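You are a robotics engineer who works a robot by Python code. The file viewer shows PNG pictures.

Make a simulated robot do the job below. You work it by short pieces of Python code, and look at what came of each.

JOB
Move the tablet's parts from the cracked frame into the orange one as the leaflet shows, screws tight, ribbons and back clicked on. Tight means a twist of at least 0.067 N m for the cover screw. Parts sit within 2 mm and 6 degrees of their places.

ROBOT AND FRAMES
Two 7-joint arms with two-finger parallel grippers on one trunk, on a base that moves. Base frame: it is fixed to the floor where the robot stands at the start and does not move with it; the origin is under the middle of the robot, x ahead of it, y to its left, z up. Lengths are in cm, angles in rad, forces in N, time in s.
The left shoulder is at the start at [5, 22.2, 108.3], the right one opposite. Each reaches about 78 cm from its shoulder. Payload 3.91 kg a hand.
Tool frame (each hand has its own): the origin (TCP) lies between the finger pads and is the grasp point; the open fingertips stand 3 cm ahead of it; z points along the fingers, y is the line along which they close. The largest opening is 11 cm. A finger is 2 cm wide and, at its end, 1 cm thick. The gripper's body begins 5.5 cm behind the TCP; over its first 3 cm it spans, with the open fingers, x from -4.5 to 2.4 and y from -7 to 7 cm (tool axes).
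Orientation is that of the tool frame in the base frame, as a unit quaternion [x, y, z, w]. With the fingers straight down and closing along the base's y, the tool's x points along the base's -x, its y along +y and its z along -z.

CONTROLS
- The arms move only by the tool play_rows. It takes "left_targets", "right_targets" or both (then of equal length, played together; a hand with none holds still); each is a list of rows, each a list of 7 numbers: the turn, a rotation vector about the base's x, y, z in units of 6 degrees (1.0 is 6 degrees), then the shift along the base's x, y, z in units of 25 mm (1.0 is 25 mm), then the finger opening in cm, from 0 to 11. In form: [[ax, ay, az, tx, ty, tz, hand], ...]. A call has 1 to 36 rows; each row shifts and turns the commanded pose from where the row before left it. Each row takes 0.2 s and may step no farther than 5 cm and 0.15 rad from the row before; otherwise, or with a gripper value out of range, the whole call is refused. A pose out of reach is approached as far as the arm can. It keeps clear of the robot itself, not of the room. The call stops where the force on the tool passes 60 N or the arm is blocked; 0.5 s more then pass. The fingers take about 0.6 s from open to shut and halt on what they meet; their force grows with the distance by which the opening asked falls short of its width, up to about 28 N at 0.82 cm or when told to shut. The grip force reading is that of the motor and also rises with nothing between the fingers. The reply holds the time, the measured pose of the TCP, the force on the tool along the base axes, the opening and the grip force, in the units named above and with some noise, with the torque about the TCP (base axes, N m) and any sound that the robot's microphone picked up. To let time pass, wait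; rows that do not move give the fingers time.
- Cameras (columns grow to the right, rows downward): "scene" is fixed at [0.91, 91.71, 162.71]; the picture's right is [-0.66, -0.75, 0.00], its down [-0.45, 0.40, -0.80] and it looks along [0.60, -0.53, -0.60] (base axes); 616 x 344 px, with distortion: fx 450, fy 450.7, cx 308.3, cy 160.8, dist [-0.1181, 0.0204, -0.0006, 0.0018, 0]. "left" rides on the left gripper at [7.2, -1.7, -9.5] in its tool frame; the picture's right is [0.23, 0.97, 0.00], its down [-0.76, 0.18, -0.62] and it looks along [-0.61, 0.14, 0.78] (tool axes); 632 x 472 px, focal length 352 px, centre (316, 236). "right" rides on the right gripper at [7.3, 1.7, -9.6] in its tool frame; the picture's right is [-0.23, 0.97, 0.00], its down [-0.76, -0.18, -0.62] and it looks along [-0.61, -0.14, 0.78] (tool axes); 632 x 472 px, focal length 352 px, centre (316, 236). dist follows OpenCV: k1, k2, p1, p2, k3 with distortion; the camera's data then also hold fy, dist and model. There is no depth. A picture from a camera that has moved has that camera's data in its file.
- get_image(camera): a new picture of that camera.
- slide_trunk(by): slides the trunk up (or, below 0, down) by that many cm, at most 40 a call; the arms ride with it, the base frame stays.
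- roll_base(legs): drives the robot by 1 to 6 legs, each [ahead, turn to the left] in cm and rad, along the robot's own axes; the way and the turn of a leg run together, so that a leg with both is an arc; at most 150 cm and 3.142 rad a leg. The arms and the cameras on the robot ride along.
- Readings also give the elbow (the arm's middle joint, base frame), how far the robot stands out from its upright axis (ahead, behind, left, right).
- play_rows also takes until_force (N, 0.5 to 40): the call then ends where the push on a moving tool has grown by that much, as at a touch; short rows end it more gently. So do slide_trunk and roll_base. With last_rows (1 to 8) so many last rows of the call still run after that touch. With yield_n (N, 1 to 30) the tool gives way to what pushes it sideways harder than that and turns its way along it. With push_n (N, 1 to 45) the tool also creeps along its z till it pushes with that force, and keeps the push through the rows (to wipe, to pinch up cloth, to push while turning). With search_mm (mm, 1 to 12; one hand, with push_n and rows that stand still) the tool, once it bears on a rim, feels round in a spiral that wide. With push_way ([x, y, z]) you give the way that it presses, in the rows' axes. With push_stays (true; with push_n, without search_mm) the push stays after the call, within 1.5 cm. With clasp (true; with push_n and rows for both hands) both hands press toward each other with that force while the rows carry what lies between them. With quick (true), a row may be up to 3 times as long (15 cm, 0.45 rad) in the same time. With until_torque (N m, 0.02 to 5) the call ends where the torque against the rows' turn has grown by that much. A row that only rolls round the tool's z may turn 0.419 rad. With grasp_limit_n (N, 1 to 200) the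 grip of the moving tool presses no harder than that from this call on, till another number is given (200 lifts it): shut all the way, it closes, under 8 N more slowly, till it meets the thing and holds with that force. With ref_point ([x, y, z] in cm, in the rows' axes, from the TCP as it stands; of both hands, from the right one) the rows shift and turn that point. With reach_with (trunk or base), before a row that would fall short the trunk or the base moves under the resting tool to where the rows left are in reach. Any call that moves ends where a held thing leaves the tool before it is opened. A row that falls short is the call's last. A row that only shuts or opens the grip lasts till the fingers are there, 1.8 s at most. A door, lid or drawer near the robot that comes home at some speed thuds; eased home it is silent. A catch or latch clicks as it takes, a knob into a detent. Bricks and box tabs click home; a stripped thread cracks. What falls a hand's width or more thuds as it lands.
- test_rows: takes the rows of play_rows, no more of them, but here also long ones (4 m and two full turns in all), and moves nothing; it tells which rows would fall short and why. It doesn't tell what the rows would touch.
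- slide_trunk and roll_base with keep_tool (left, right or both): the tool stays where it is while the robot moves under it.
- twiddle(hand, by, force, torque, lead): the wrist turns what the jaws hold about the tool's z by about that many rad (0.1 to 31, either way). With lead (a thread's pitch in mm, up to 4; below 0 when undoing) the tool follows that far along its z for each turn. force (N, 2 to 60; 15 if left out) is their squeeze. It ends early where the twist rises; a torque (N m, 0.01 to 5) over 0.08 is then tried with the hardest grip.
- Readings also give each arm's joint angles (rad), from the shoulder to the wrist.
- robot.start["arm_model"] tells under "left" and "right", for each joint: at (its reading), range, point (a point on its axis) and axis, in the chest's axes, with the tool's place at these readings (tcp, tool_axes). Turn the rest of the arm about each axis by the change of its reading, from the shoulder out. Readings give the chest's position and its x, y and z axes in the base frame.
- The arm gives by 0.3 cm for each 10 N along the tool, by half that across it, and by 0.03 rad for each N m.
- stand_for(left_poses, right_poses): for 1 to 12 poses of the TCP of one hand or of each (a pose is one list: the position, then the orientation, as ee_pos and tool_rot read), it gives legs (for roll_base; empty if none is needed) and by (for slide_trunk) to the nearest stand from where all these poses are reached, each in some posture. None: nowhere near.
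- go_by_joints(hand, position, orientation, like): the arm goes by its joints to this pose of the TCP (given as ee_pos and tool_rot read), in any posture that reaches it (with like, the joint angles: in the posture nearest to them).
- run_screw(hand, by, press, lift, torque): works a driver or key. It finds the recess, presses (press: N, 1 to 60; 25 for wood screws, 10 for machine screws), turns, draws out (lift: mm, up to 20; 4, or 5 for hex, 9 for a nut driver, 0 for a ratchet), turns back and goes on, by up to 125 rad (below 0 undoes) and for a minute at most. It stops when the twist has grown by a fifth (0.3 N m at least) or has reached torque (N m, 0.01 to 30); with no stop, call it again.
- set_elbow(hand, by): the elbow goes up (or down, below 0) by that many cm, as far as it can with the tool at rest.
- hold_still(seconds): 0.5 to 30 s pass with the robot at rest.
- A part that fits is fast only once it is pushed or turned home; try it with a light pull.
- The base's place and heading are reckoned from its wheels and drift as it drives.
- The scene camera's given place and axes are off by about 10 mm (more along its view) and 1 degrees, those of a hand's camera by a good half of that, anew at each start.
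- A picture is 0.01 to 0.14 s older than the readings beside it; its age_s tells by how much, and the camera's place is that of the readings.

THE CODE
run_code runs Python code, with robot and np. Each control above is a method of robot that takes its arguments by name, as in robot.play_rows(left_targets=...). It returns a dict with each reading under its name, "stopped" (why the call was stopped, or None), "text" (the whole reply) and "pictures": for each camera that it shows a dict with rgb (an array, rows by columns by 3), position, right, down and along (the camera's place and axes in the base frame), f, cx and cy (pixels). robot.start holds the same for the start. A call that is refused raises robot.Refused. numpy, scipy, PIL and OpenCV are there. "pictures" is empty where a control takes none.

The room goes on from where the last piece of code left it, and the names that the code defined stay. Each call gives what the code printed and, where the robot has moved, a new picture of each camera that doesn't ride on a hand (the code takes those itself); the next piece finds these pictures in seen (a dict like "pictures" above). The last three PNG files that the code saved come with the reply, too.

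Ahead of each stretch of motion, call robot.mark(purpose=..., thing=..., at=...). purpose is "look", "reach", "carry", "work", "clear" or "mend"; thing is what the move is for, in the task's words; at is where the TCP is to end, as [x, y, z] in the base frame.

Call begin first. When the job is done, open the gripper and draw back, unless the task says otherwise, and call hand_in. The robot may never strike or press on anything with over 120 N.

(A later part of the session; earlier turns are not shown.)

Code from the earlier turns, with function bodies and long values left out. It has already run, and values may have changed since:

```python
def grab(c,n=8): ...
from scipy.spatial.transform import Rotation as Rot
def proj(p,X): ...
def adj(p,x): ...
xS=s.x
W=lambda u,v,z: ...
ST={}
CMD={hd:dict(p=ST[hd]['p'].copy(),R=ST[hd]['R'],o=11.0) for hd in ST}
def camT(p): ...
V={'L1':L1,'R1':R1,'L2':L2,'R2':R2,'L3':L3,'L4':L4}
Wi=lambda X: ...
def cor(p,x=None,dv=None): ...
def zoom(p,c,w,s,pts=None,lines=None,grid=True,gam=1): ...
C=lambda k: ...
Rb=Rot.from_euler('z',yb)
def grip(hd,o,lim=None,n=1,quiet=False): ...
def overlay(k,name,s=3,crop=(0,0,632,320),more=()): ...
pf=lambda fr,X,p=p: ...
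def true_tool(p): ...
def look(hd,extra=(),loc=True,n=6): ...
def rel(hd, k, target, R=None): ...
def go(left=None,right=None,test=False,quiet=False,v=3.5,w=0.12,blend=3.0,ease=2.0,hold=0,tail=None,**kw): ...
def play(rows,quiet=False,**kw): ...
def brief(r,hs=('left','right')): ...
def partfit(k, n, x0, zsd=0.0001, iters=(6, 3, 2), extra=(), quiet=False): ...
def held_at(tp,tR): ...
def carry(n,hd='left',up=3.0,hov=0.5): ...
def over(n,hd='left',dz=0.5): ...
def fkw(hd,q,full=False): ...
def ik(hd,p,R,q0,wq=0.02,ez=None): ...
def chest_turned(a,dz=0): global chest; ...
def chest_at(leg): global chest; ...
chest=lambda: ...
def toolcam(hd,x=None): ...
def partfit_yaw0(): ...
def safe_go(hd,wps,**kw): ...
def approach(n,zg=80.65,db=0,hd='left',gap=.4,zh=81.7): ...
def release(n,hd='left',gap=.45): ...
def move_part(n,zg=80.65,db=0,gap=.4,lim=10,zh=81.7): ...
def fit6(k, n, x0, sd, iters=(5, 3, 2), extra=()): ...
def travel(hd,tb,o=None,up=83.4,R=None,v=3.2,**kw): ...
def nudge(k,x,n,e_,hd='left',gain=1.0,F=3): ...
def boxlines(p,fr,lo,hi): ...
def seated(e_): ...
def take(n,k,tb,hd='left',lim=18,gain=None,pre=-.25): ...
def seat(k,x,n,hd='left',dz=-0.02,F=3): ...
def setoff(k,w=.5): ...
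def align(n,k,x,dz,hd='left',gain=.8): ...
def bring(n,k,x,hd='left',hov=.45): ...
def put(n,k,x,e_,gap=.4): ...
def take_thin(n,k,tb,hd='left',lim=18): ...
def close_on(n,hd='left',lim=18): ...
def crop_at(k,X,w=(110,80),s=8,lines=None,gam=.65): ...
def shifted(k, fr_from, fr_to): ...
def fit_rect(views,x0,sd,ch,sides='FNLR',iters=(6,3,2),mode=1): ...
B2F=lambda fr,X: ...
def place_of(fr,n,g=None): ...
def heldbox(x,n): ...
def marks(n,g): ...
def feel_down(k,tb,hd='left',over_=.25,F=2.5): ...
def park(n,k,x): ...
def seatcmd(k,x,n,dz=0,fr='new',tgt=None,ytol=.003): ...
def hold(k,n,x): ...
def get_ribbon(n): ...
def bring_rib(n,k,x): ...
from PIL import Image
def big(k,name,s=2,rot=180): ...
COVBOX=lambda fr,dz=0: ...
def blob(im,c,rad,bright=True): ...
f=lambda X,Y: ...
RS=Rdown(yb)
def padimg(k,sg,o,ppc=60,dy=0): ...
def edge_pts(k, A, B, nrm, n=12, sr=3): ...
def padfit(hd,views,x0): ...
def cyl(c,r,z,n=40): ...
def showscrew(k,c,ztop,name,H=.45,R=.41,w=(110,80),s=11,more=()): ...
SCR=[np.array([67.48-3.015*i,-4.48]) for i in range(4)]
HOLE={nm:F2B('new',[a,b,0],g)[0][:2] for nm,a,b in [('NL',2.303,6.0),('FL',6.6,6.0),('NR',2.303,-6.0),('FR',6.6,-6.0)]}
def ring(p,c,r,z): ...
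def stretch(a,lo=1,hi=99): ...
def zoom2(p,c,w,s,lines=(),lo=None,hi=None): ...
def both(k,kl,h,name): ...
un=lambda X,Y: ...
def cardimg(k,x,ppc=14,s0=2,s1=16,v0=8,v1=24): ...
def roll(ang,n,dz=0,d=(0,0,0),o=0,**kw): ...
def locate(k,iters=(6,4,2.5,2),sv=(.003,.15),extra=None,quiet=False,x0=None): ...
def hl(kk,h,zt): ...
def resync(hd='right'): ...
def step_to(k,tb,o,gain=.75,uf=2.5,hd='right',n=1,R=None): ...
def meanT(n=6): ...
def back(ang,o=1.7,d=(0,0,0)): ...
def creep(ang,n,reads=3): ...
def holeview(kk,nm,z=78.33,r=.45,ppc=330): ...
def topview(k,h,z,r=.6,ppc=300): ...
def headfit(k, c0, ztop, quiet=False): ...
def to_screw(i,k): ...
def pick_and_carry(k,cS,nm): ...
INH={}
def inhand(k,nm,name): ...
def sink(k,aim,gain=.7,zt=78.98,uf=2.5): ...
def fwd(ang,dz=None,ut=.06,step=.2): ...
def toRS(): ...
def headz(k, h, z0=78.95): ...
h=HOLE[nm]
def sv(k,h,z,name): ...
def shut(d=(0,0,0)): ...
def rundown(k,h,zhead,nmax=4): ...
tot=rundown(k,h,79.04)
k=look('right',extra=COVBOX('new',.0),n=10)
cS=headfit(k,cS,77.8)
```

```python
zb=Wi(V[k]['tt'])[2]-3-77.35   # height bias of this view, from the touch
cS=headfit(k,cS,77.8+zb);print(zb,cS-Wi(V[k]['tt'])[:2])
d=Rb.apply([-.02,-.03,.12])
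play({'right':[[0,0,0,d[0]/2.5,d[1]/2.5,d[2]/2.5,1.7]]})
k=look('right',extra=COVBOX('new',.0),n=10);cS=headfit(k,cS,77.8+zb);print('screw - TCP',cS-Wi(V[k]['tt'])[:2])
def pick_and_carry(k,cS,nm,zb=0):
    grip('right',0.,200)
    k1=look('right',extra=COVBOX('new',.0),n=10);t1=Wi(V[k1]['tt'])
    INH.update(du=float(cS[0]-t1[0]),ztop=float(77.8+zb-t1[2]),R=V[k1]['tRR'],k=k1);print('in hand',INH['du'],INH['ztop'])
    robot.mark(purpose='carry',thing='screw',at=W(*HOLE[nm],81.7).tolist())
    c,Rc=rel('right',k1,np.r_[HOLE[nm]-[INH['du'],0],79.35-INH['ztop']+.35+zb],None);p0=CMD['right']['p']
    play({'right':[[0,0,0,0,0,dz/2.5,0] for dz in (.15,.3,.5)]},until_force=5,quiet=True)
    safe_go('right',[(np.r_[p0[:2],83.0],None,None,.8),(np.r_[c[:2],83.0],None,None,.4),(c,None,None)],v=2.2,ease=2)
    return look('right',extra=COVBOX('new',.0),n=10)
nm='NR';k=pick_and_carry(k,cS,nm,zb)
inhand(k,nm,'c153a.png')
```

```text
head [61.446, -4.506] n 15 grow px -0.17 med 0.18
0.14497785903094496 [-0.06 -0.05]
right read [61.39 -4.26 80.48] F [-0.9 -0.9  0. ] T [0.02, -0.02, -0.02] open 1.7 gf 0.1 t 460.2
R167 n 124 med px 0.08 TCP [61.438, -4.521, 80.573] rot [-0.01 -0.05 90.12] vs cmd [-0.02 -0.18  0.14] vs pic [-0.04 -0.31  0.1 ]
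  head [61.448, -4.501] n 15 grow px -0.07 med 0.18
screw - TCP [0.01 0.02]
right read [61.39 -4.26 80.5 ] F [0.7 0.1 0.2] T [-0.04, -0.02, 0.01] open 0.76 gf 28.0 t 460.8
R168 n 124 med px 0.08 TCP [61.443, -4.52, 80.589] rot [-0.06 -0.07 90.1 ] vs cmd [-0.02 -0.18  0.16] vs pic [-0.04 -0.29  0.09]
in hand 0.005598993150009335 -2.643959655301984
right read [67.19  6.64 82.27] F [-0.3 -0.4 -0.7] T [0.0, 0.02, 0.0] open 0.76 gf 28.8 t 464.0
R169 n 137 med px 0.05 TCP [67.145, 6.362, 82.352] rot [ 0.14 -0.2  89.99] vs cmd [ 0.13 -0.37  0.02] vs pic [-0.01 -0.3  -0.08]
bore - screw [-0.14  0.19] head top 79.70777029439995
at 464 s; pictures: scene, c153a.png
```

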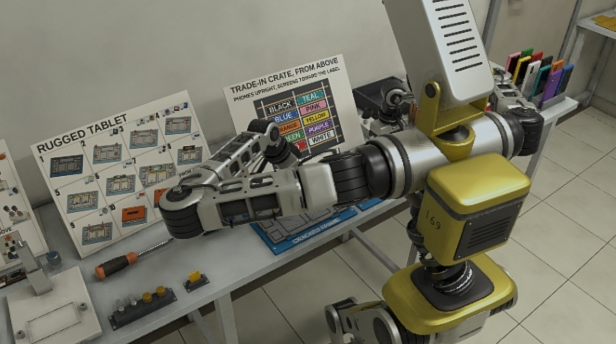

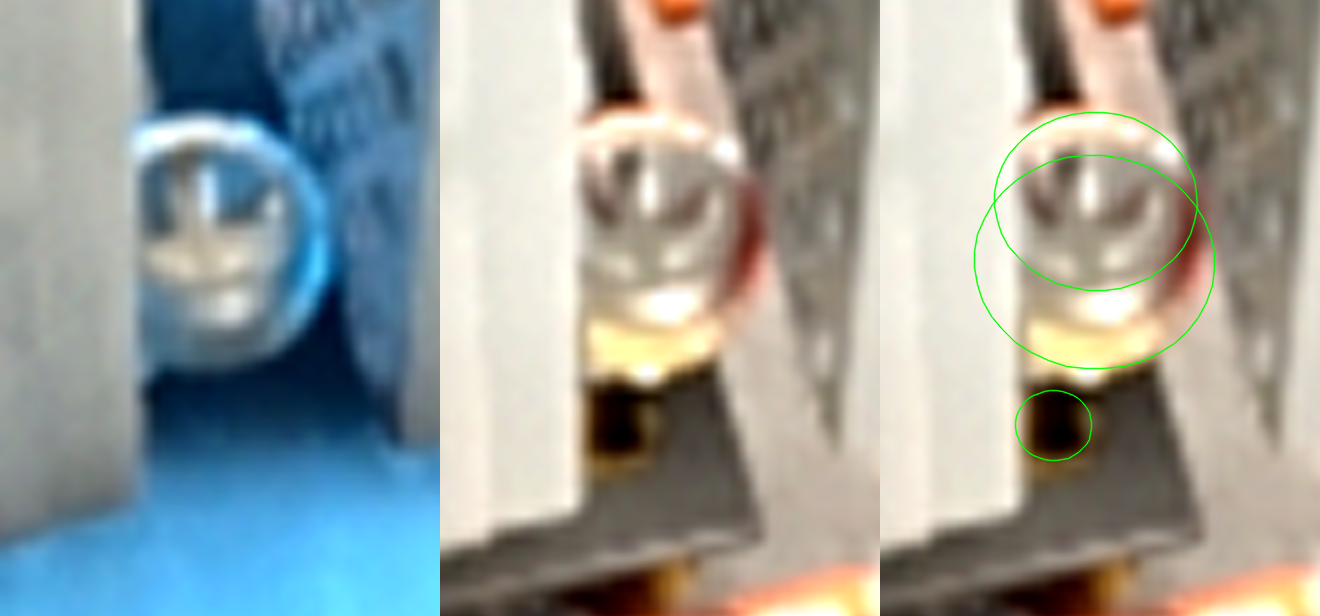

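```python
aim=HOLE[nm]-[INH['du'],0]
step_to(k,np.r_[aim,79.55-INH['ztop']],0,gain=.7)
k=look('right',extra=COVBOX('new',.0),n=10);tt=Wi(V[k]['tt']);print('to go',(aim-tt[:2]).round(3),'head top',round(tt[2]+INH['ztop'],3))
```

```text
step [-0.14  0.19 -0.16]
right read [67.07  6.65 82.25] F [-0.3 -0.   0. ] T [0.0, 0.01, -0.05] open 0.76 gf 27.7 t 464.5
R170 n 137 med px 0.05 TCP [67.058, 6.411, 82.235] rot [ 0.19 -0.17 89.99] vs cmd [ 0.14 -0.45  0.06] vs pic [-0.12 -0.36 -0.02]
to go [-0.06  0.14] head top 79.591
at 465 s; pictures: scene
```

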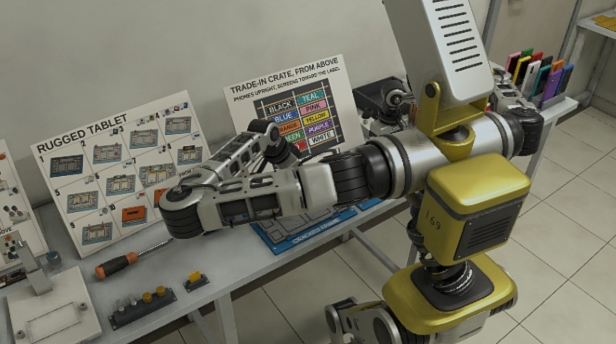

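```python
step_to(k,np.r_[aim,79.5-INH['ztop']],0,gain=.55)
k=look('right',extra=COVBOX('new',.0),n=10);tt=Wi(V[k]['tt']);print('to go',(aim-tt[:2]).round(3),'head top',round(tt[2]+INH['ztop'],3))
```

```text
step [-0.06  0.14 -0.09]
right read [66.97  6.91 82.12] F [-0.2  0.4  0.8] T [0.0, -0.02, -0.04] open 0.76 gf 27.8 t 465.0
R171 n 140 med px 0.05 TCP [67.009, 6.574, 82.132] rot [ 0.18 -0.18 90.04] vs cmd [ 0.12 -0.37  0.05] vs pic [-0.08 -0.4   0.03]
to go [-0.01 -0.02] head top 79.488
at 465 s; pictures: scene
```

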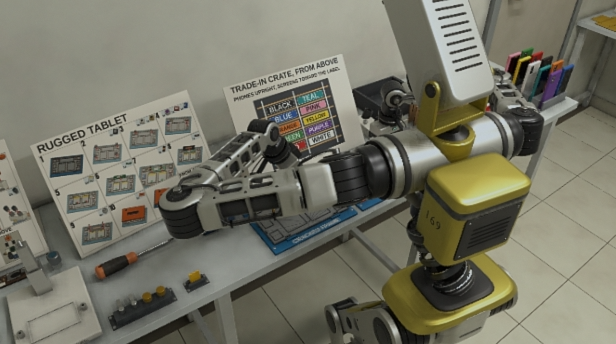

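```python
def sink(k,aim,gain=.7,zt=78.98,uf=2.5):
    tt=Wi(V[k]['tt']);d=Rb.apply(np.r_[(aim-tt[:2])*gain,0]);dz=zt-(tt[2]+INH['ztop']);n=max(2,int(np.ceil(-dz/.06)))
    r=play({'right':([[0,0,0,d[0]/2.5,d[1]/2.5,0,0]] if gain else [])+[[0,0,0,0,0,dz/n/2.5,0]]*n},until_force=uf)
    k=look('right',extra=COVBOX('new',.0),n=10);tt=Wi(V[k]['tt']);print('to go',(aim-tt[:2]).round(3),'head top',round(tt[2]+INH['ztop'],3));return k
k=sink(k,aim,gain=0,zt=78.98,uf=3)
inhand(k,nm,'c154a.png')
```

```text
right read [67.05  6.86 81.92] F [-0.3 -1.1 -0.1] T [-0.06, 0.03, 0.0] open 0.76 gf 28.1 t 466.6
   ["stopped in row 5 (right hand): the force on the tool changed by as much as was asked; the commanded pose now lies on the row's line, as far along as the tool got"]
R172 n 137 med px 0.05 TCP [67.013, 6.566, 82.022] rot [ 0.05 -0.21 90.02] vs cmd [ 0.13 -0.37  0.1 ] vs pic [-0.01 -0.44  0.03]
to go [-0.01 -0.01] head top 79.378
bore - screw [-0.01 -0.02] head top 79.37784227469113
at 467 s; pictures: scene, c154a.png
```

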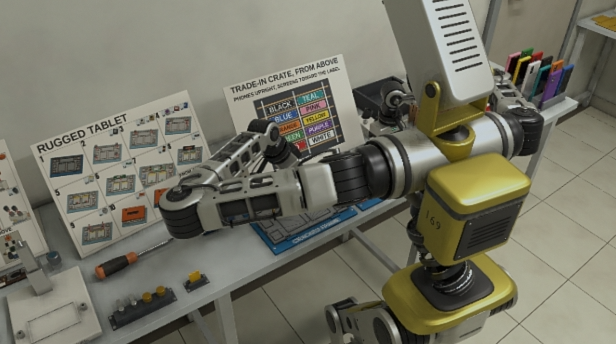

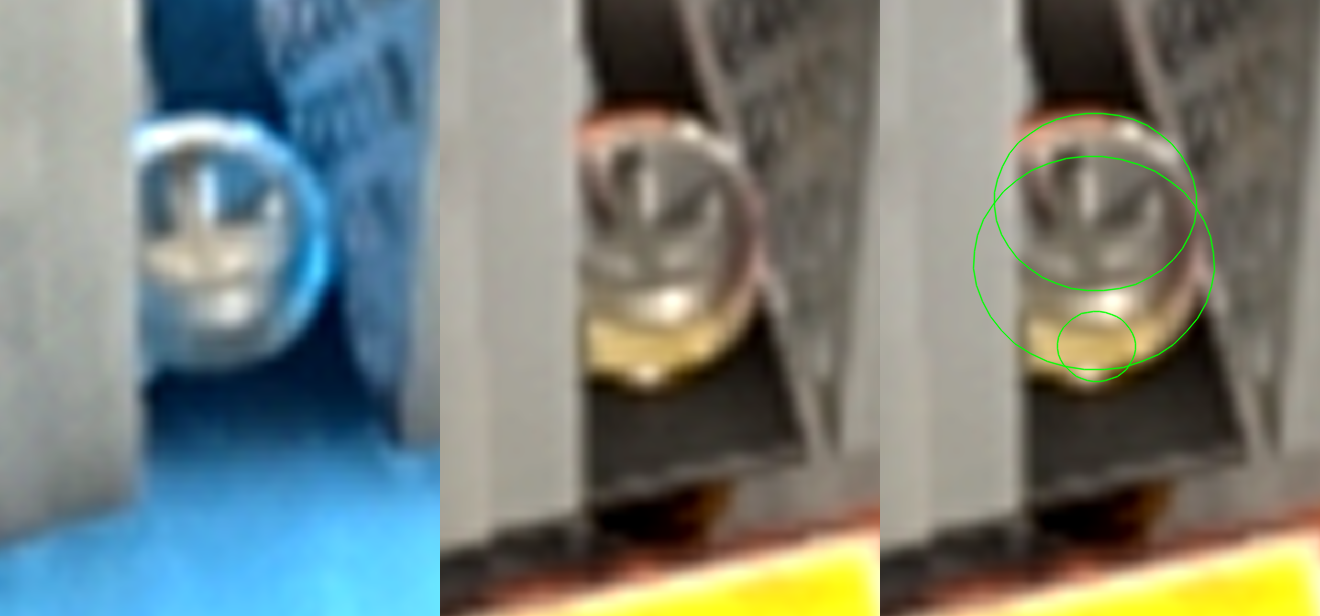

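```python
aim=HOLE[nm]-[INH['du'],.035]
k=sink(k,aim,gain=1.0,zt=79.0,uf=3.5)
```

```text
right read [67.07  6.71 81.62] F [ 1.7 -2.2  0.2] T [-0.05, -0.07, 0.0] open 0.76 gf 27.9 t 468.8
   ["stopped in row 8 (right hand): the force on the tool changed by as much as was asked; the commanded pose now lies on the row's line, as far along as the tool got"]
R173 n 130 med px 0.06 TCP [66.994, 6.494, 81.701] rot [-0.15 -0.2  89.97] vs cmd [ 0.12 -0.4   0.08] vs pic [-0.1  -0.41  0.07]
to go [0.01 0.02] head top 79.057
at 469 s; pictures: scene
```

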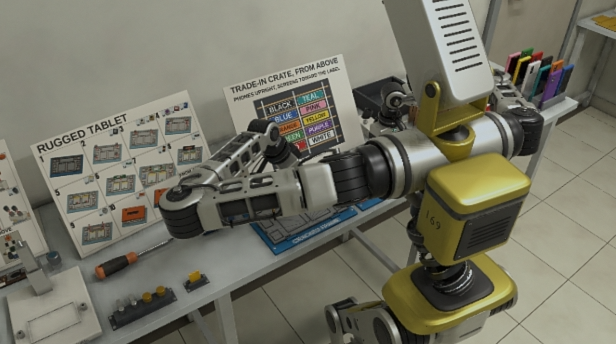

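```python
h=HOLE[nm]
robot.mark(purpose='work',thing='screw',at=W(*h,81.55).tolist())
fwd(2.68-ST['right']['q'][6],dz=-.07,ut=.08,step=.22)
back(toRS())
k=look('right',extra=COVBOX('new',.0),n=10);zh=headz(k,h);print(zh);sv(k,h,zh[0],'c155a.png')
```

```text
fwd 4.71 F [1.4, -4.7, 1.5] T [-0.2, -0.11, -0.01] open 0.76  []
R174 n 159 med px 0.1 TCP [66.942, 6.641, 81.713] rot [ 0.32 -0.48 89.69] vs cmd [ 0.07 -0.25  0.16] vs pic [ 0.03 -0.35  0.02]
(np.float64(78.992), 20, np.float64(-0.24))
at 478 s; pictures: scene, c155a.png
```

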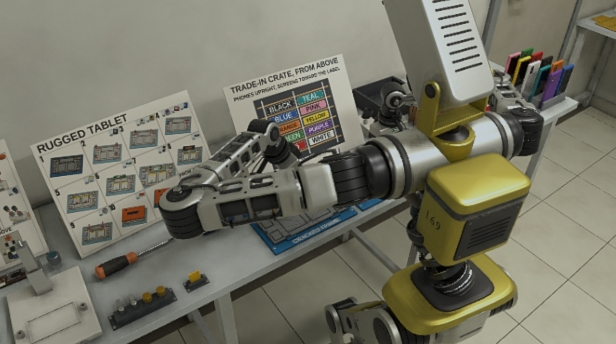

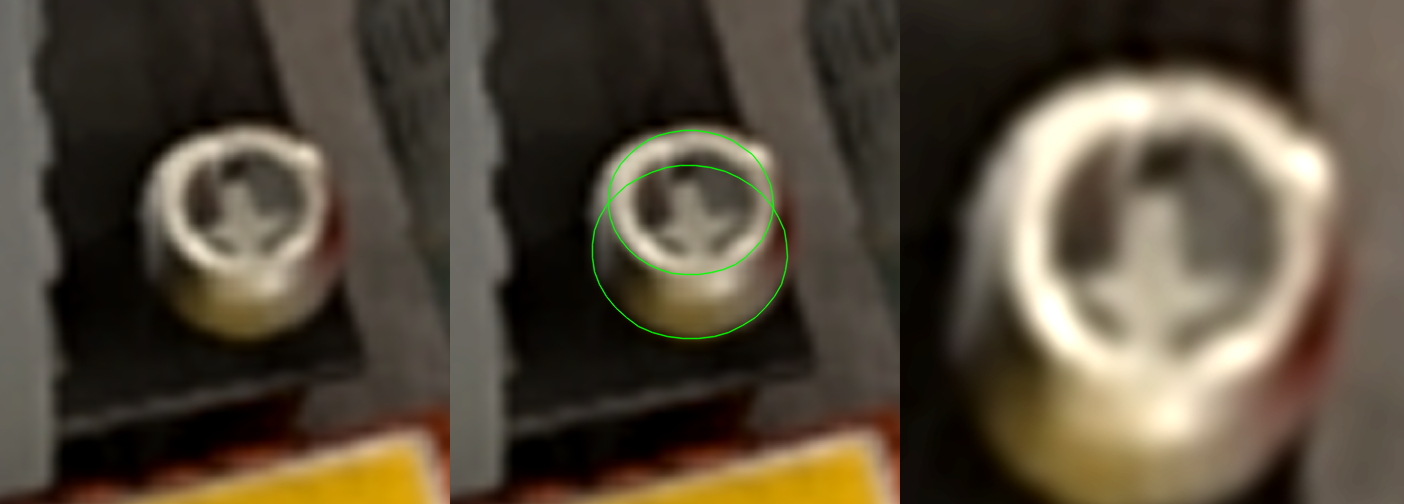

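```python
def rundown(k,h,zhead,nmax=3):
    tt=Wi(V[k]['tt']);togo=zhead-78.855
    shut(Rb.apply([(h[0]-tt[0])*.6,(h[1]-.03-tt[1])*.5,81.54+togo-tt[2]]))
    tot=0
    for i in range(nmax):
        a=2.68-ST['right']['q'][6];q0=ST['right']['q'][6]
        r=fwd(a,ut=.07,step=.25);tot+=ST['right']['q'][6]-q0
        if r['stopped'] or i==nmax-1: break
        back(ST['right']['q'][6]+2.62);shut()
    return tot
tot=rundown(k,h,zh[0]);print(tot)
robot.mark(purpose='clear',thing='screw',at=(CMD['right']['p']+[0,0,1.5]).tolist())
grip('right',1.7)
k=look('right',extra=COVBOX('new',.0),n=10);zh=headz(k,h,78.87);print(zh);sv(k,h,zh[0],'c156a.png')
```

```text
fwd 4.72 F [2.7, -1.5, -0.4] T [-0.07, -0.03, -0.02] open 0.79  []
  fwd 5.19 F [1.4, -3.6, -0.4] T [-0.09, -0.05, 0.0] open 0.73  []
  fwd 5.18 F [0.6, 0.3, 2.2] T [-0.01, -0.05, 0.0] open 0.73  []
15.085
right read [67.04  6.81 81.72] F [ 0.7  0.3 -0.4] T [-0.03, 0.0, 0.03] open 1.76 gf 0.1 t 502.1
R175 n 225 med px 0.18 TCP [67.031, 6.616, 81.648] rot [ -0.6   -1.22 176.54] vs cmd [ 0.12 -0.21  0.26] vs pic [ 0.02 -0.33  0.03]
(np.float64(78.851), 20, np.float64(-0.22))
at 502 s; pictures: scene, c156a.png
```

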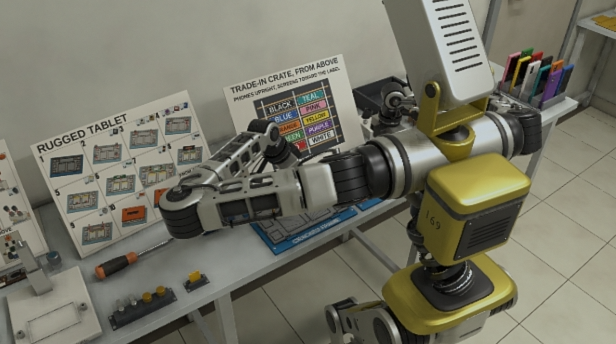

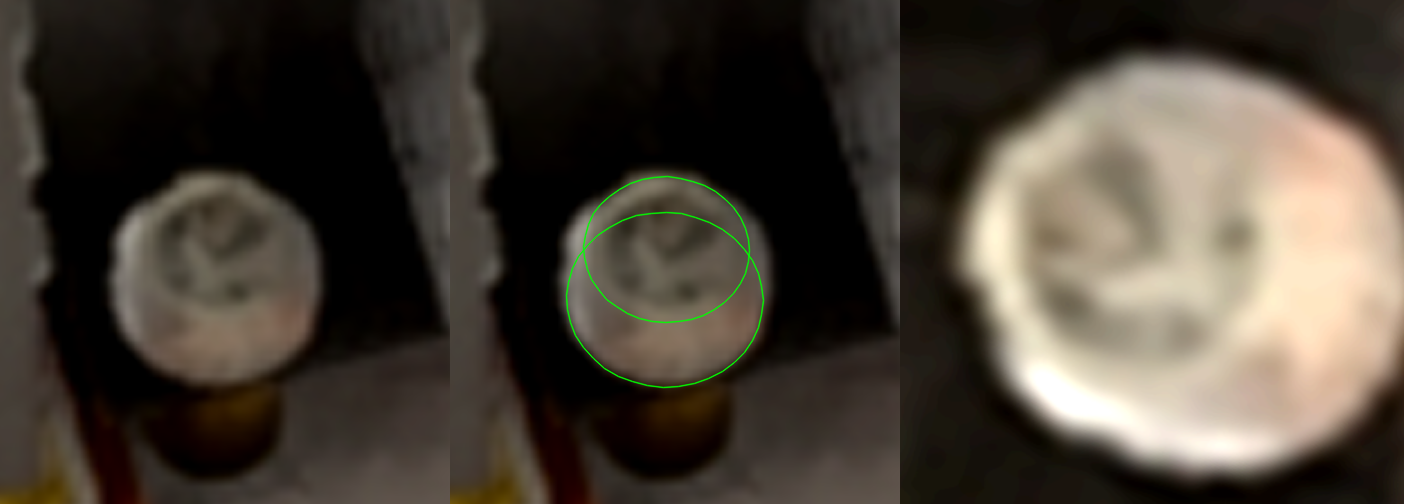

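```python
def to_screw2(i,k):
    robot.mark(purpose='reach',thing='screw',at=W(*SCR[i],80.5).tolist())
    c,_=rel('right',k,np.r_[SCR[i],81.3],RS);c=c+Rb.apply([.05,-.05,.08])
    p0=CMD['right']['p'];R0=CMD['right']['R'];a=toRS();Rz=lambda t:Rot.from_euler('z',t)*R0
    A=np.r_[p0[:2],83.0];B=np.r_[c[:2],83.0]
    wps=[(A,Rz(.25),None,.5),(A+(B-A)*.33,Rz(.25+(a-.4)*.33),1.8,.1),(A+(B-A)*.66,Rz(.25+(a-.4)*.66),1.8,.1),(B,Rot.from_euler('z',-.15)*RS,1.8,.8),(c,RS,1.8)]
    safe_go('right',wps,v=2.8,w=.145,ease=2)
    return look('right',extra=COVBOX('new',.0),n=10)
print(toRS())
k=to_screw2(3,k);cS=headfit(k,SCR[3],77.8);print(ST['right']['q'])
overlay(k,'c157a.png',2)
```

```text
4.763000013408005
right read [58.32 -4.21 81.35] F [-0.6 -0.2  0.4] T [-0.02, 0.03, 0.03] open 1.76 gf 0.0 t 509.4
R176 n 134 med px 0.11 TCP [58.303, -4.567, 81.4] rot [-0.2  -0.19 89.54] vs cmd [-0.13 -0.25  0.28] vs pic [-0.12 -0.32  0.13]
  head [58.511, -4.503] n 24 grow px 0.16 med 0.27
[ 1.27  1.14 -1.53  2.19 -1.81  1.45 -2.28]
at 509 s; pictures: scene, c157a.png
```

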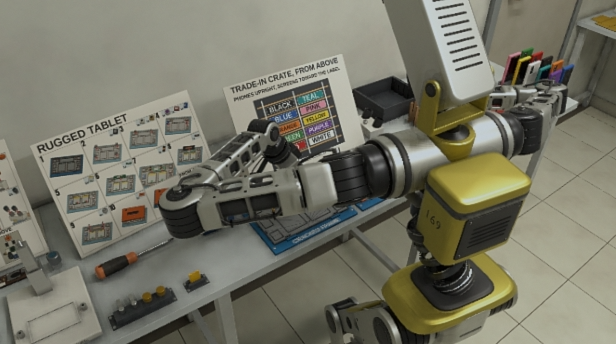

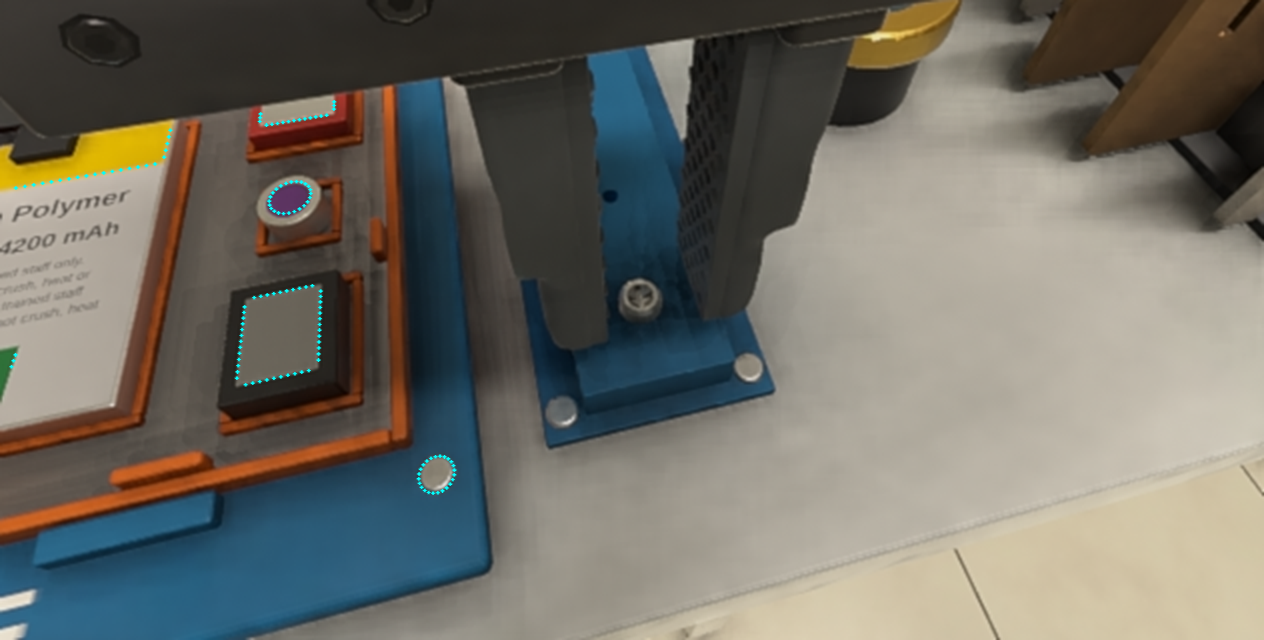

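```python
zb=.12;cS=headfit(k,cS,77.8+zb)
step_to(k,np.r_[cS+[0,-.02],80.48+zb],1.7,n=3,gain=.75)
k=look('right',extra=COVBOX('new',.0),n=10);cS=headfit(k,cS,77.8+zb);print('screw - TCP',cS-Wi(V[k]['tt'])[:2])
```

```text
head [58.448, -4.488] n 24 grow px 0.07 med 0.28
  step [ 0.14  0.06 -0.8 ]
right read [58.5  -4.27 80.58] F [-0.1  0.4 -0.4] T [0.03, 0.02, 0.02] open 1.76 gf 0.0 t 510.4
R177 n 112 med px 0.13 TCP [58.431, -4.528, 80.699] rot [-0.32 -0.17 89.54] vs cmd [-0.11 -0.25  0.37] vs pic [-0.16 -0.33  0.02]
  head [58.45, -4.501] n 20 grow px -0.13 med 0.18
screw - TCP [0.02 0.03]
at 510 s; pictures: scene
```

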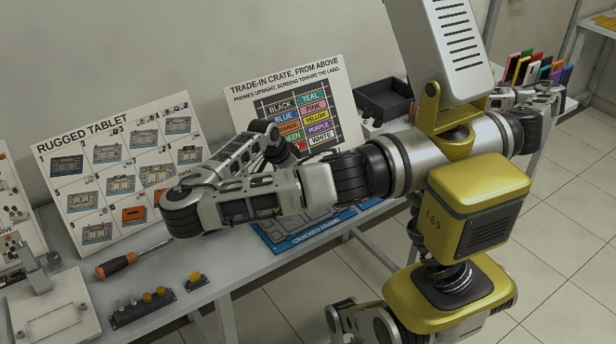

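```python
play({'right':[[0,0,0,0,0,-.1/2.5,1.5]]},until_force=2.5)
k=look('right',extra=COVBOX('new',.0),n=10);cS=headfit(k,cS,77.8+zb);print('screw - TCP',cS-Wi(V[k]['tt'])[:2])
assert abs(cS[0]-Wi(V[k]['tt'])[0])<.1
nm='FL';k=pick_and_carry(k,cS,nm,zb)
inhand(k,nm,'c158a.png');overlay(k,'c158b.png',2)
```

```text
right read [58.47 -4.44 80.31] F [ 0.  -0.2  0.6] T [-0.03, -0.04, -0.03] open 1.51 gf 0.0 t 511.1
R178 n 110 med px 0.17 TCP [58.345, -4.476, 80.719] rot [-1.66  0.4  89.  ] vs cmd [-0.2  -0.2   0.49] vs pic [-0.29 -0.24  0.25]
  head [58.479, -4.533] n 19 grow px 0.28 med 0.29
screw - TCP [ 0.13 -0.06]
Traceback (most recent call last):
  File "code168", line 4, in <module>
    assert abs(cS[0]-Wi(V[k]['tt'])[0])<.1
           ^^^^^^^^^^^^^^^^^^^^^^^^^^^^^^^
AssertionError
at 511 s; pictures: scene
```

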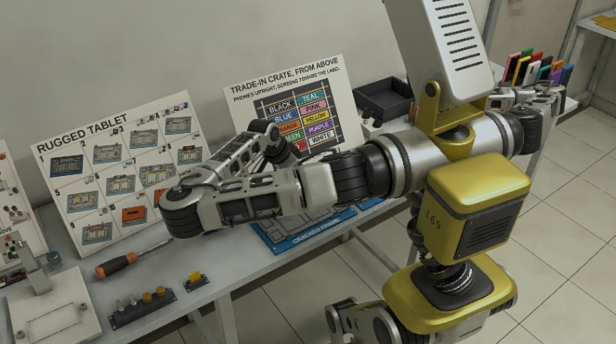

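```python
def relocate(k,kprev,**kw):
    p=cor(V[k]);q=C(kprev);dR=V[k]['cmd'][1]*V[kprev]['cmd'][1].inv()
    pos=V[kprev]['tt']+(V[k]['cmd'][0]-V[kprev]['cmd'][0])+dR.apply(q['position']-V[kprev]['tt'])
    x0=np.r_[Rot.from_matrix(dR.as_matrix()@camT(q)@camT(p).T).as_rotvec(),pos-p['position']]
    return locate(k,iters=(3,2.5,2),x0=x0,**kw)
relocate(k,'R177');cS=headfit(k,cS,77.8+zb);print('screw - TCP',cS-Wi(V[k]['tt'])[:2])
overlay(k,'c159a.png',2)
```

```text
R178 n 110 med px 0.17 TCP [58.345, -4.476, 80.719] rot [-1.66  0.4  89.  ] vs cmd [-0.2  -0.2   0.49] vs pic [-0.29 -0.24  0.25]
  head [58.479, -4.533] n 19 grow px 0.28 med 0.28
screw - TCP [ 0.13 -0.06]
at 511 s; pictures: c159a.png
```

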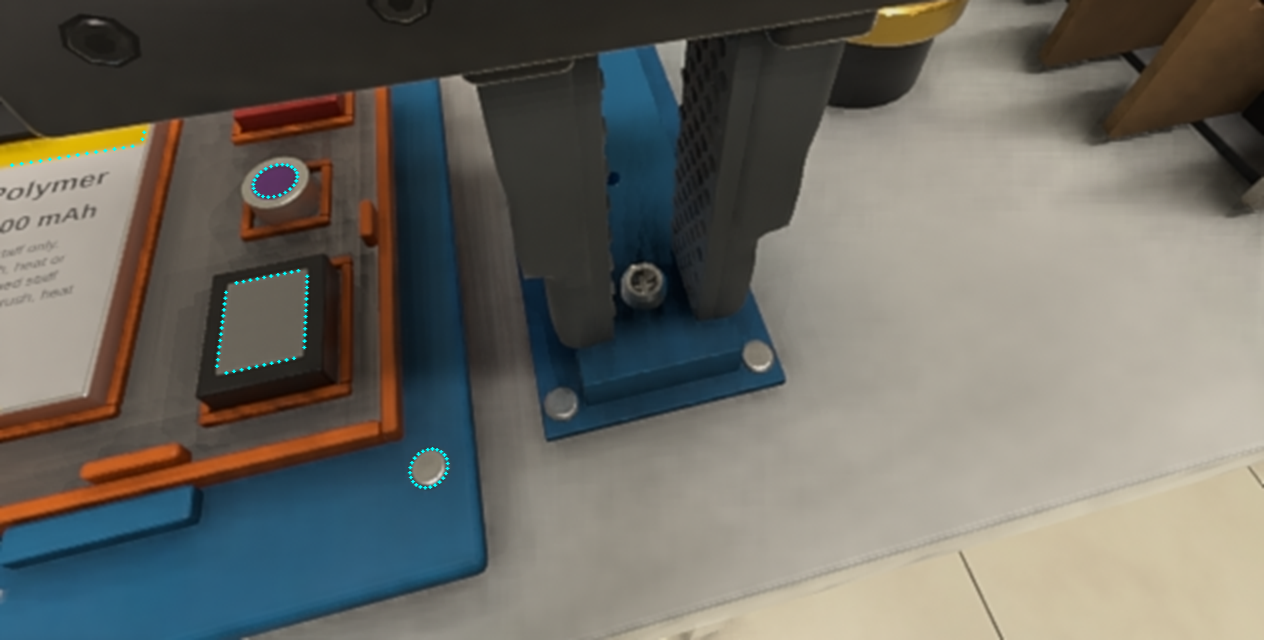

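```python
for kk,c0 in [('R119',SCR[0]),('R153',SCR[1]),('R166',SCR[2]),('R167',SCR[2]),('R177',SCR[3]),('R178',SCR[3])]:
    locate(kk,sv=(.0004,.15));c=headfit(kk,c0,77.8,quiet=True);print('    screw-TCP',(c-Wi(V[kk]['tt'])[:2]).round(3),'pixel',np.ravel(proj(C(kk),W(*c,77.8))).round(2))
```

```text
R119 n 119 med px 0.16 TCP [67.516, -4.517, 80.523] rot [-0.33  0.25 90.24] vs cmd [-0.2  -0.33  0.13] vs pic [-0.18 -0.39  0.11]
    screw-TCP [-0.02  0.02] pixel [309.39 178.09]
R153 n 137 med px 0.21 TCP [64.507, -4.445, 80.548] rot [ 0.18  0.23 90.26] vs cmd [-0.06 -0.31  0.02] vs pic [-0.11 -0.49 -0.09]
    screw-TCP [ 0.01 -0.07] pixel [307.16 179.26]
R166 n 123 med px 0.09 TCP [61.504, -4.452, 80.477] rot [-0.14 -0.13 90.07] vs cmd [ 0.02 -0.14  0.17] vs pic [-0.01 -0.41  0.16]
    screw-TCP [ 0.01 -0.06] pixel [307.09 179.7 ]
R167 n 123 med px 0.09 TCP [61.429, -4.51, 80.558] rot [-0.16 -0.14 90.03] vs cmd [-0.03 -0.17  0.13] vs pic [-0.05 -0.29  0.08]
    screw-TCP [0.09 0.03] pixel [309.75 179.89]
R177 n 111 med px 0.11 TCP [58.445, -4.535, 80.676] rot [-0.14 -0.24 89.61] vs cmd [-0.09 -0.26  0.35] vs pic [-0.14 -0.33 -0.  ]
    screw-TCP [0.07 0.02] pixel [309.4  177.88]
R178 n 109 med px 0.1 TCP [58.455, -4.535, 80.526] rot [-0.1  -0.23 89.59] vs cmd [-0.09 -0.26  0.3 ] vs pic [-0.18 -0.3   0.06]
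    screw-TCP [0.06 0.04] pixel [309.64 179.58]
at 511 s; pictures: none, as the robot has not moved
```

```python
locate.__defaults__=((6,4,2.5,2),(.001,.15),None,False,None)
cS=headfit(k,cS,77.8+zb);print(cS-Wi(V[k]['tt'])[:2])
nm='FL';k=pick_and_carry(k,cS,nm,zb)
inhand(k,nm,'c160a.png');overlay(k,'c160b.png',2)
```

```text
head [58.451, -4.487] n 19 grow px 0.09 med 0.3
[-0.    0.05]
right read [58.48 -4.42 80.33] F [-0.5 -0.1  1.6] T [0.01, -0.01, 0.0] open 0.78 gf 27.8 t 511.7
R179 n 109 med px 0.11 TCP [58.458, -4.522, 80.548] rot [-0.11 -0.24 89.58] vs cmd [-0.08 -0.25  0.32] vs pic [-0.17 -0.3   0.05]
in hand -0.006559577519482218 -2.62775574357228
right read [71.15 18.63 82.39] F [-0.6 -0.3 -0.3] T [-0.03, 0.0, -0.02] open 0.78 gf 27.6 t 516.4
R180 n 251 med px 0.26 TCP [71.289, 18.357, 82.483] rot [ 0.01 -0.33 89.51] vs cmd [-0.06 -0.46  0.36] vs pic [ 0.05 -0.37  0.05]
bore - screw [-0.02  0.21] head top 79.85506791054678
at 516 s; pictures: scene, c160a.png, c160b.png
```

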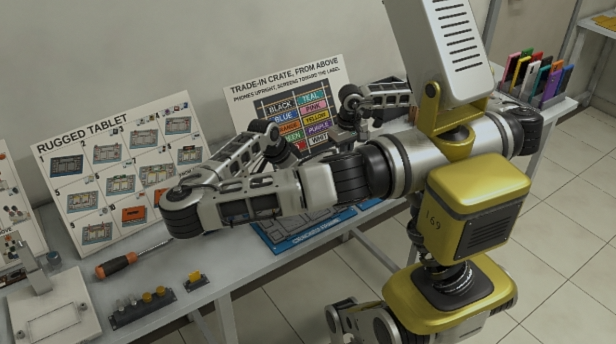

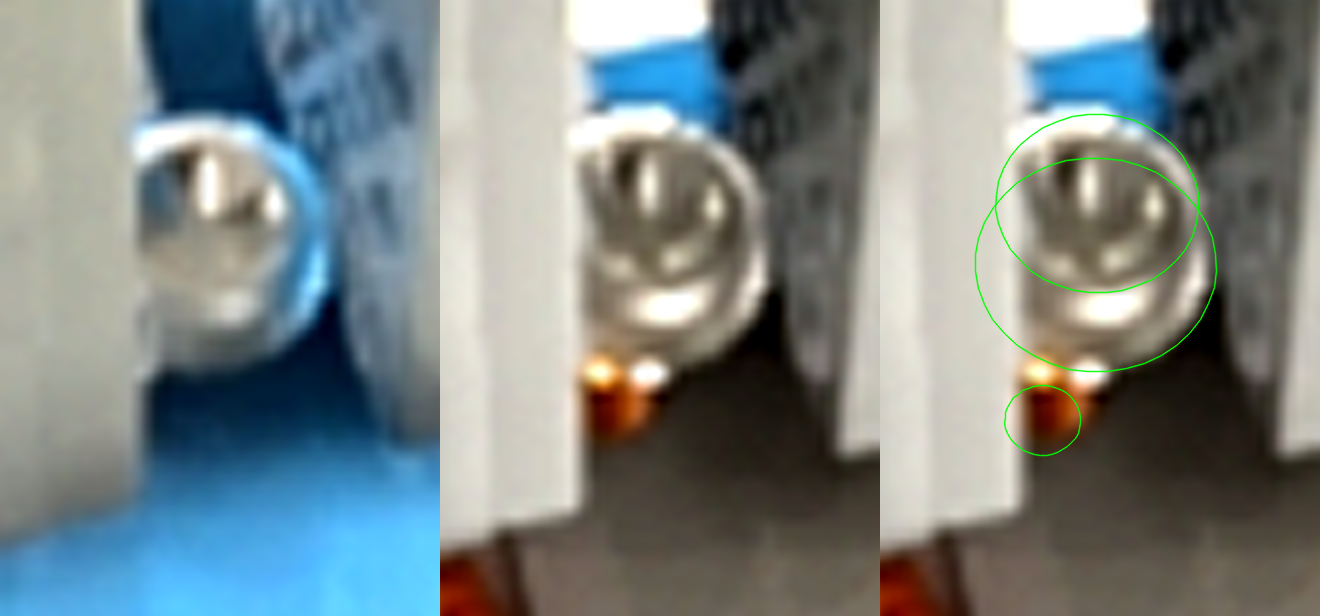

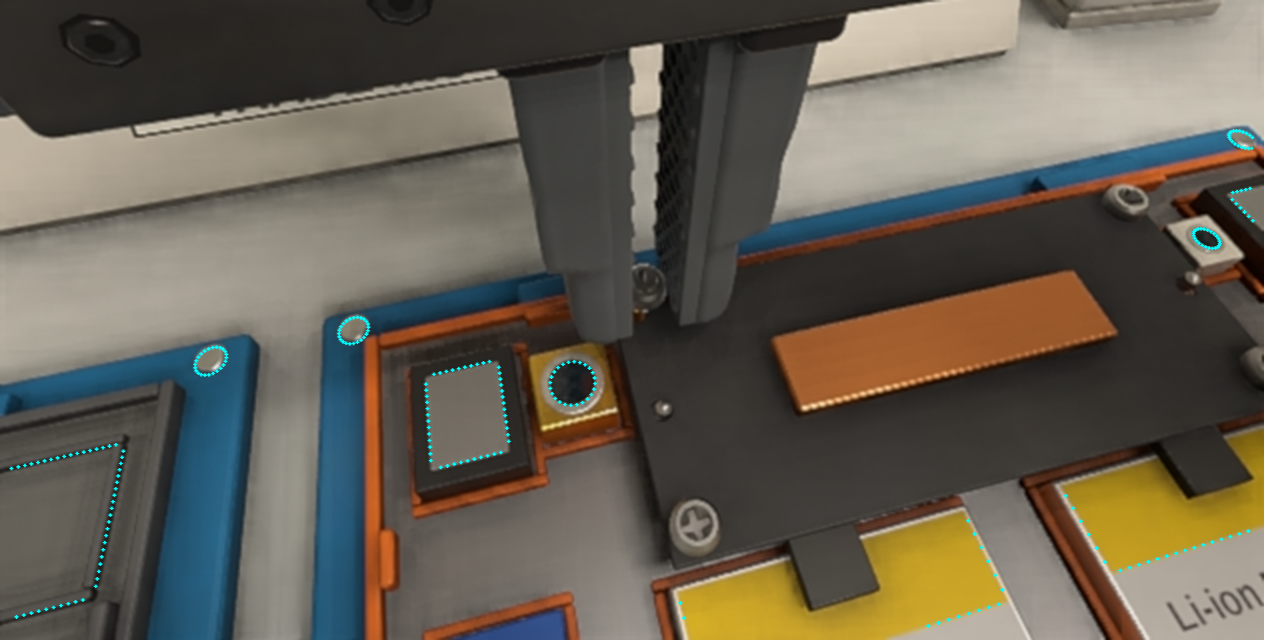

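```python
aim=HOLE[nm]-[INH['du']-.015,.03]
step_to(k,np.r_[aim,79.55-INH['ztop']],0,gain=.65)
k=look('right',extra=COVBOX('new',.0),n=10);tt=Wi(V[k]['tt']);print('to go',(aim-tt[:2]).round(3),'head top',round(tt[2]+INH['ztop'],3))
```

```text
step [-0.01  0.18 -0.3 ]
right read [71.3  18.85 82.05] F [0.3 0.1 0.4] T [0.06, -0.01, 0.02] open 0.78 gf 28.1 t 517.1
R181 n 231 med px 0.26 TCP [71.239, 18.552, 82.067] rot [-0.07 -0.38 89.52] vs cmd [-0.1  -0.38  0.25] vs pic [-0.08 -0.44  0.17]
to go [ 0.04 -0.01] head top 79.439
at 517 s; pictures: scene
```

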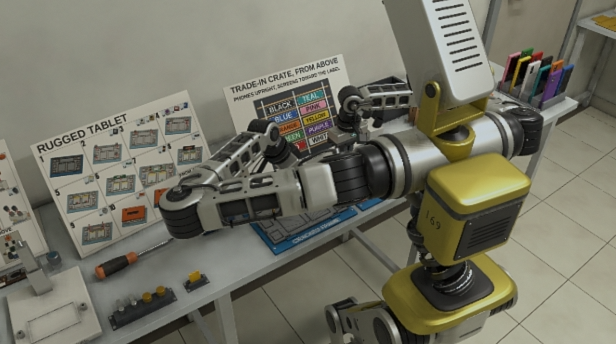

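```python
k=sink(k,aim,gain=.8,zt=78.98,uf=3.5)
inhand(k,nm,'c161a.png')
```

```text
right read [71.23 18.74 81.63] F [ 0.2 -0.2 -0.3] T [-0.03, -0.02, -0.02] open 0.79 gf 28.0 t 519.7
   ["stopped in row 9 (right hand): the force on the tool changed by as much as was asked; the commanded pose now lies on the row's line, as far along as the tool got"]
R182 n 217 med px 0.26 TCP [71.297, 18.498, 81.701] rot [ 0.29 -0.09 89.5 ] vs cmd [-0.08 -0.42  0.11] vs pic [-0.04 -0.51  0.17]
to go [-0.02  0.04] head top 79.073
bore - screw [-0.03  0.07] head top 79.0732885076256
at 520 s; pictures: scene, c161a.png
```

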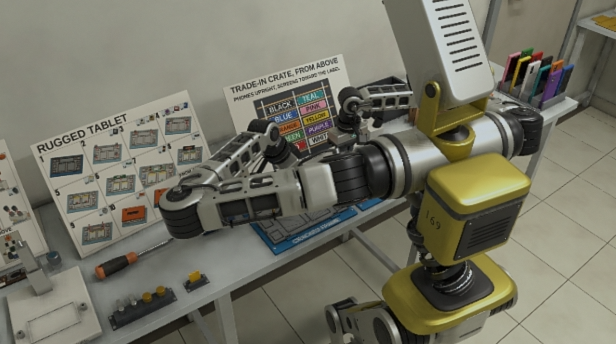

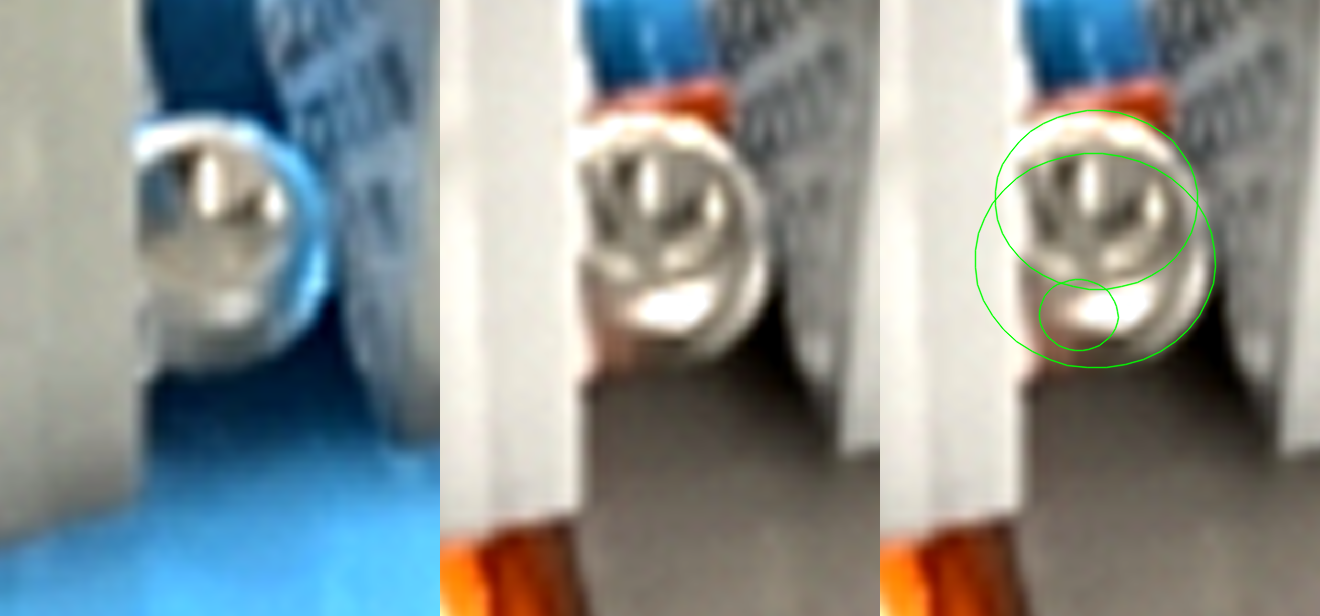

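```python
h=HOLE[nm]
robot.mark(purpose='work',thing='screw',at=W(*h,81.55).tolist())
fwd(2.68-ST['right']['q'][6],dz=-.07,ut=.08,step=.22)
back(toRS())
k=look('right',extra=COVBOX('new',.0),n=10);zh=headz(k,h);print(zh);sv(k,h,zh[0],'c162a.png')
```

```text
fwd 4.59 F [-0.7, -3.3, -1.4] T [-0.04, 0.03, 0.01] open 0.79  []
R183 n 210 med px 0.32 TCP [71.306, 18.631, 81.706] rot [ 0.52 -0.05 89.77] vs cmd [-0.07 -0.29  0.19] vs pic [-0.09 -0.35  0.07]
(np.float64(79.047), 14, np.float64(-0.2))
at 528 s; pictures: scene, c162a.png
```

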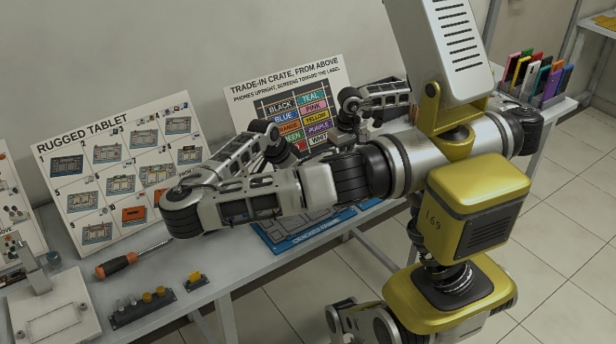

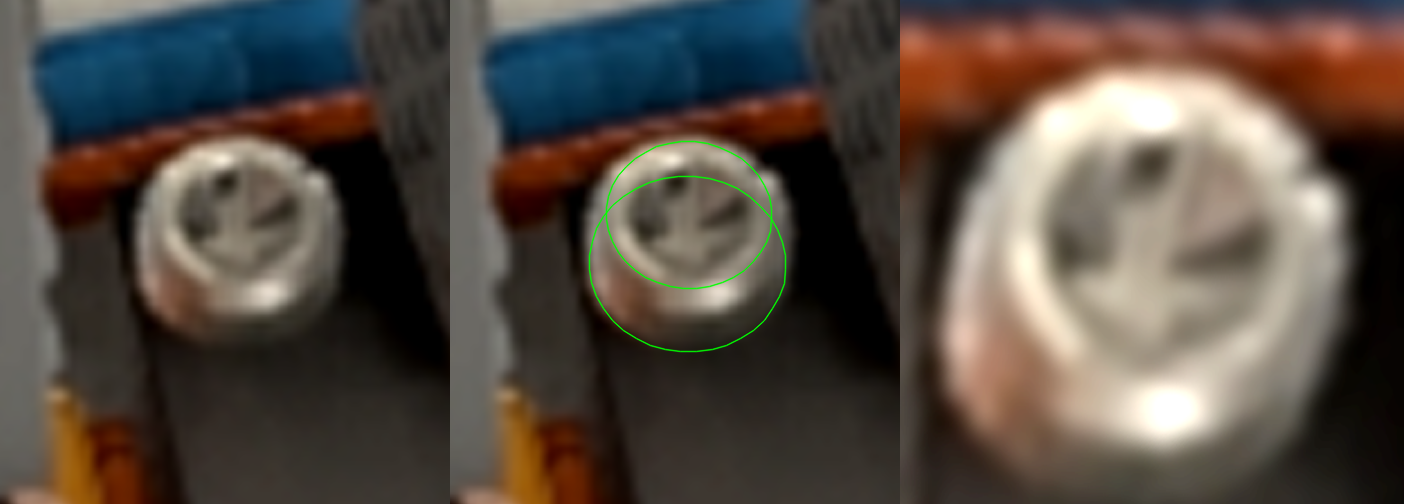

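```python
tot=rundown(k,h,79.02);print(tot)
robot.mark(purpose='clear',thing='screw',at=(CMD['right']['p']+[0,0,1.5]).tolist())
grip('right',1.7)
k=look('right',extra=COVBOX('new',.0),n=10);zh=headz(k,h,78.87);print(zh);sv(k,h,zh[0],'c163a.png')
kl=look('left',extra=COVBOX('new',.0),n=12)
# the screwdriver, from the scene camera and the early left-hand views
S2=grab('scene',12);pS=adj(S2,xS)
Image.fromarray(zoom(S2,(135,258),(100,60),12)).save('c163b.png')
Image.fromarray(np.vstack([zoom(V['L1'],(560,180),(144,50),9),zoom(V['L4'],(560,285),(144,50),9)])).save('c163c.png')
```

```text
fwd 4.58 F [0.9, -2.1, 0.1] T [-0.05, -0.05, 0.0] open 0.79  []
  fwd 5.11 F [1.4, 2.4, -0.2] T [0.08, -0.07, 0.0] open 0.77  []
  fwd 5.1 F [0.0, -0.4, -0.1] T [0.0, -0.01, 0.01] open 0.75  []
14.790000000000001
right read [71.24 18.96 81.74] F [-0.7 -0.8  0. ] T [-0.02, 0.0, 0.0] open 1.69 gf 0.1 t 552.0
R184 n 127 med px 0.16 TCP [71.306, 18.649, 81.726] rot [   0.14   -0.3  -177.96] vs cmd [-0.04 -0.22  0.33] vs pic [-0.03 -0.17  0.16]
(np.float64(78.913), 19, np.float64(-0.23))
L185 n 727 med px 0.22 TCP [66.052, 39.826, 87.177] rot [-27.84  -0.31  -0.38] vs cmd [ 0.05 -0.17  0.18] vs pic [ 0.1   0.   -0.07]
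at 552 s; pictures: scene, c163a.png, c163b.png, c163c.png
```

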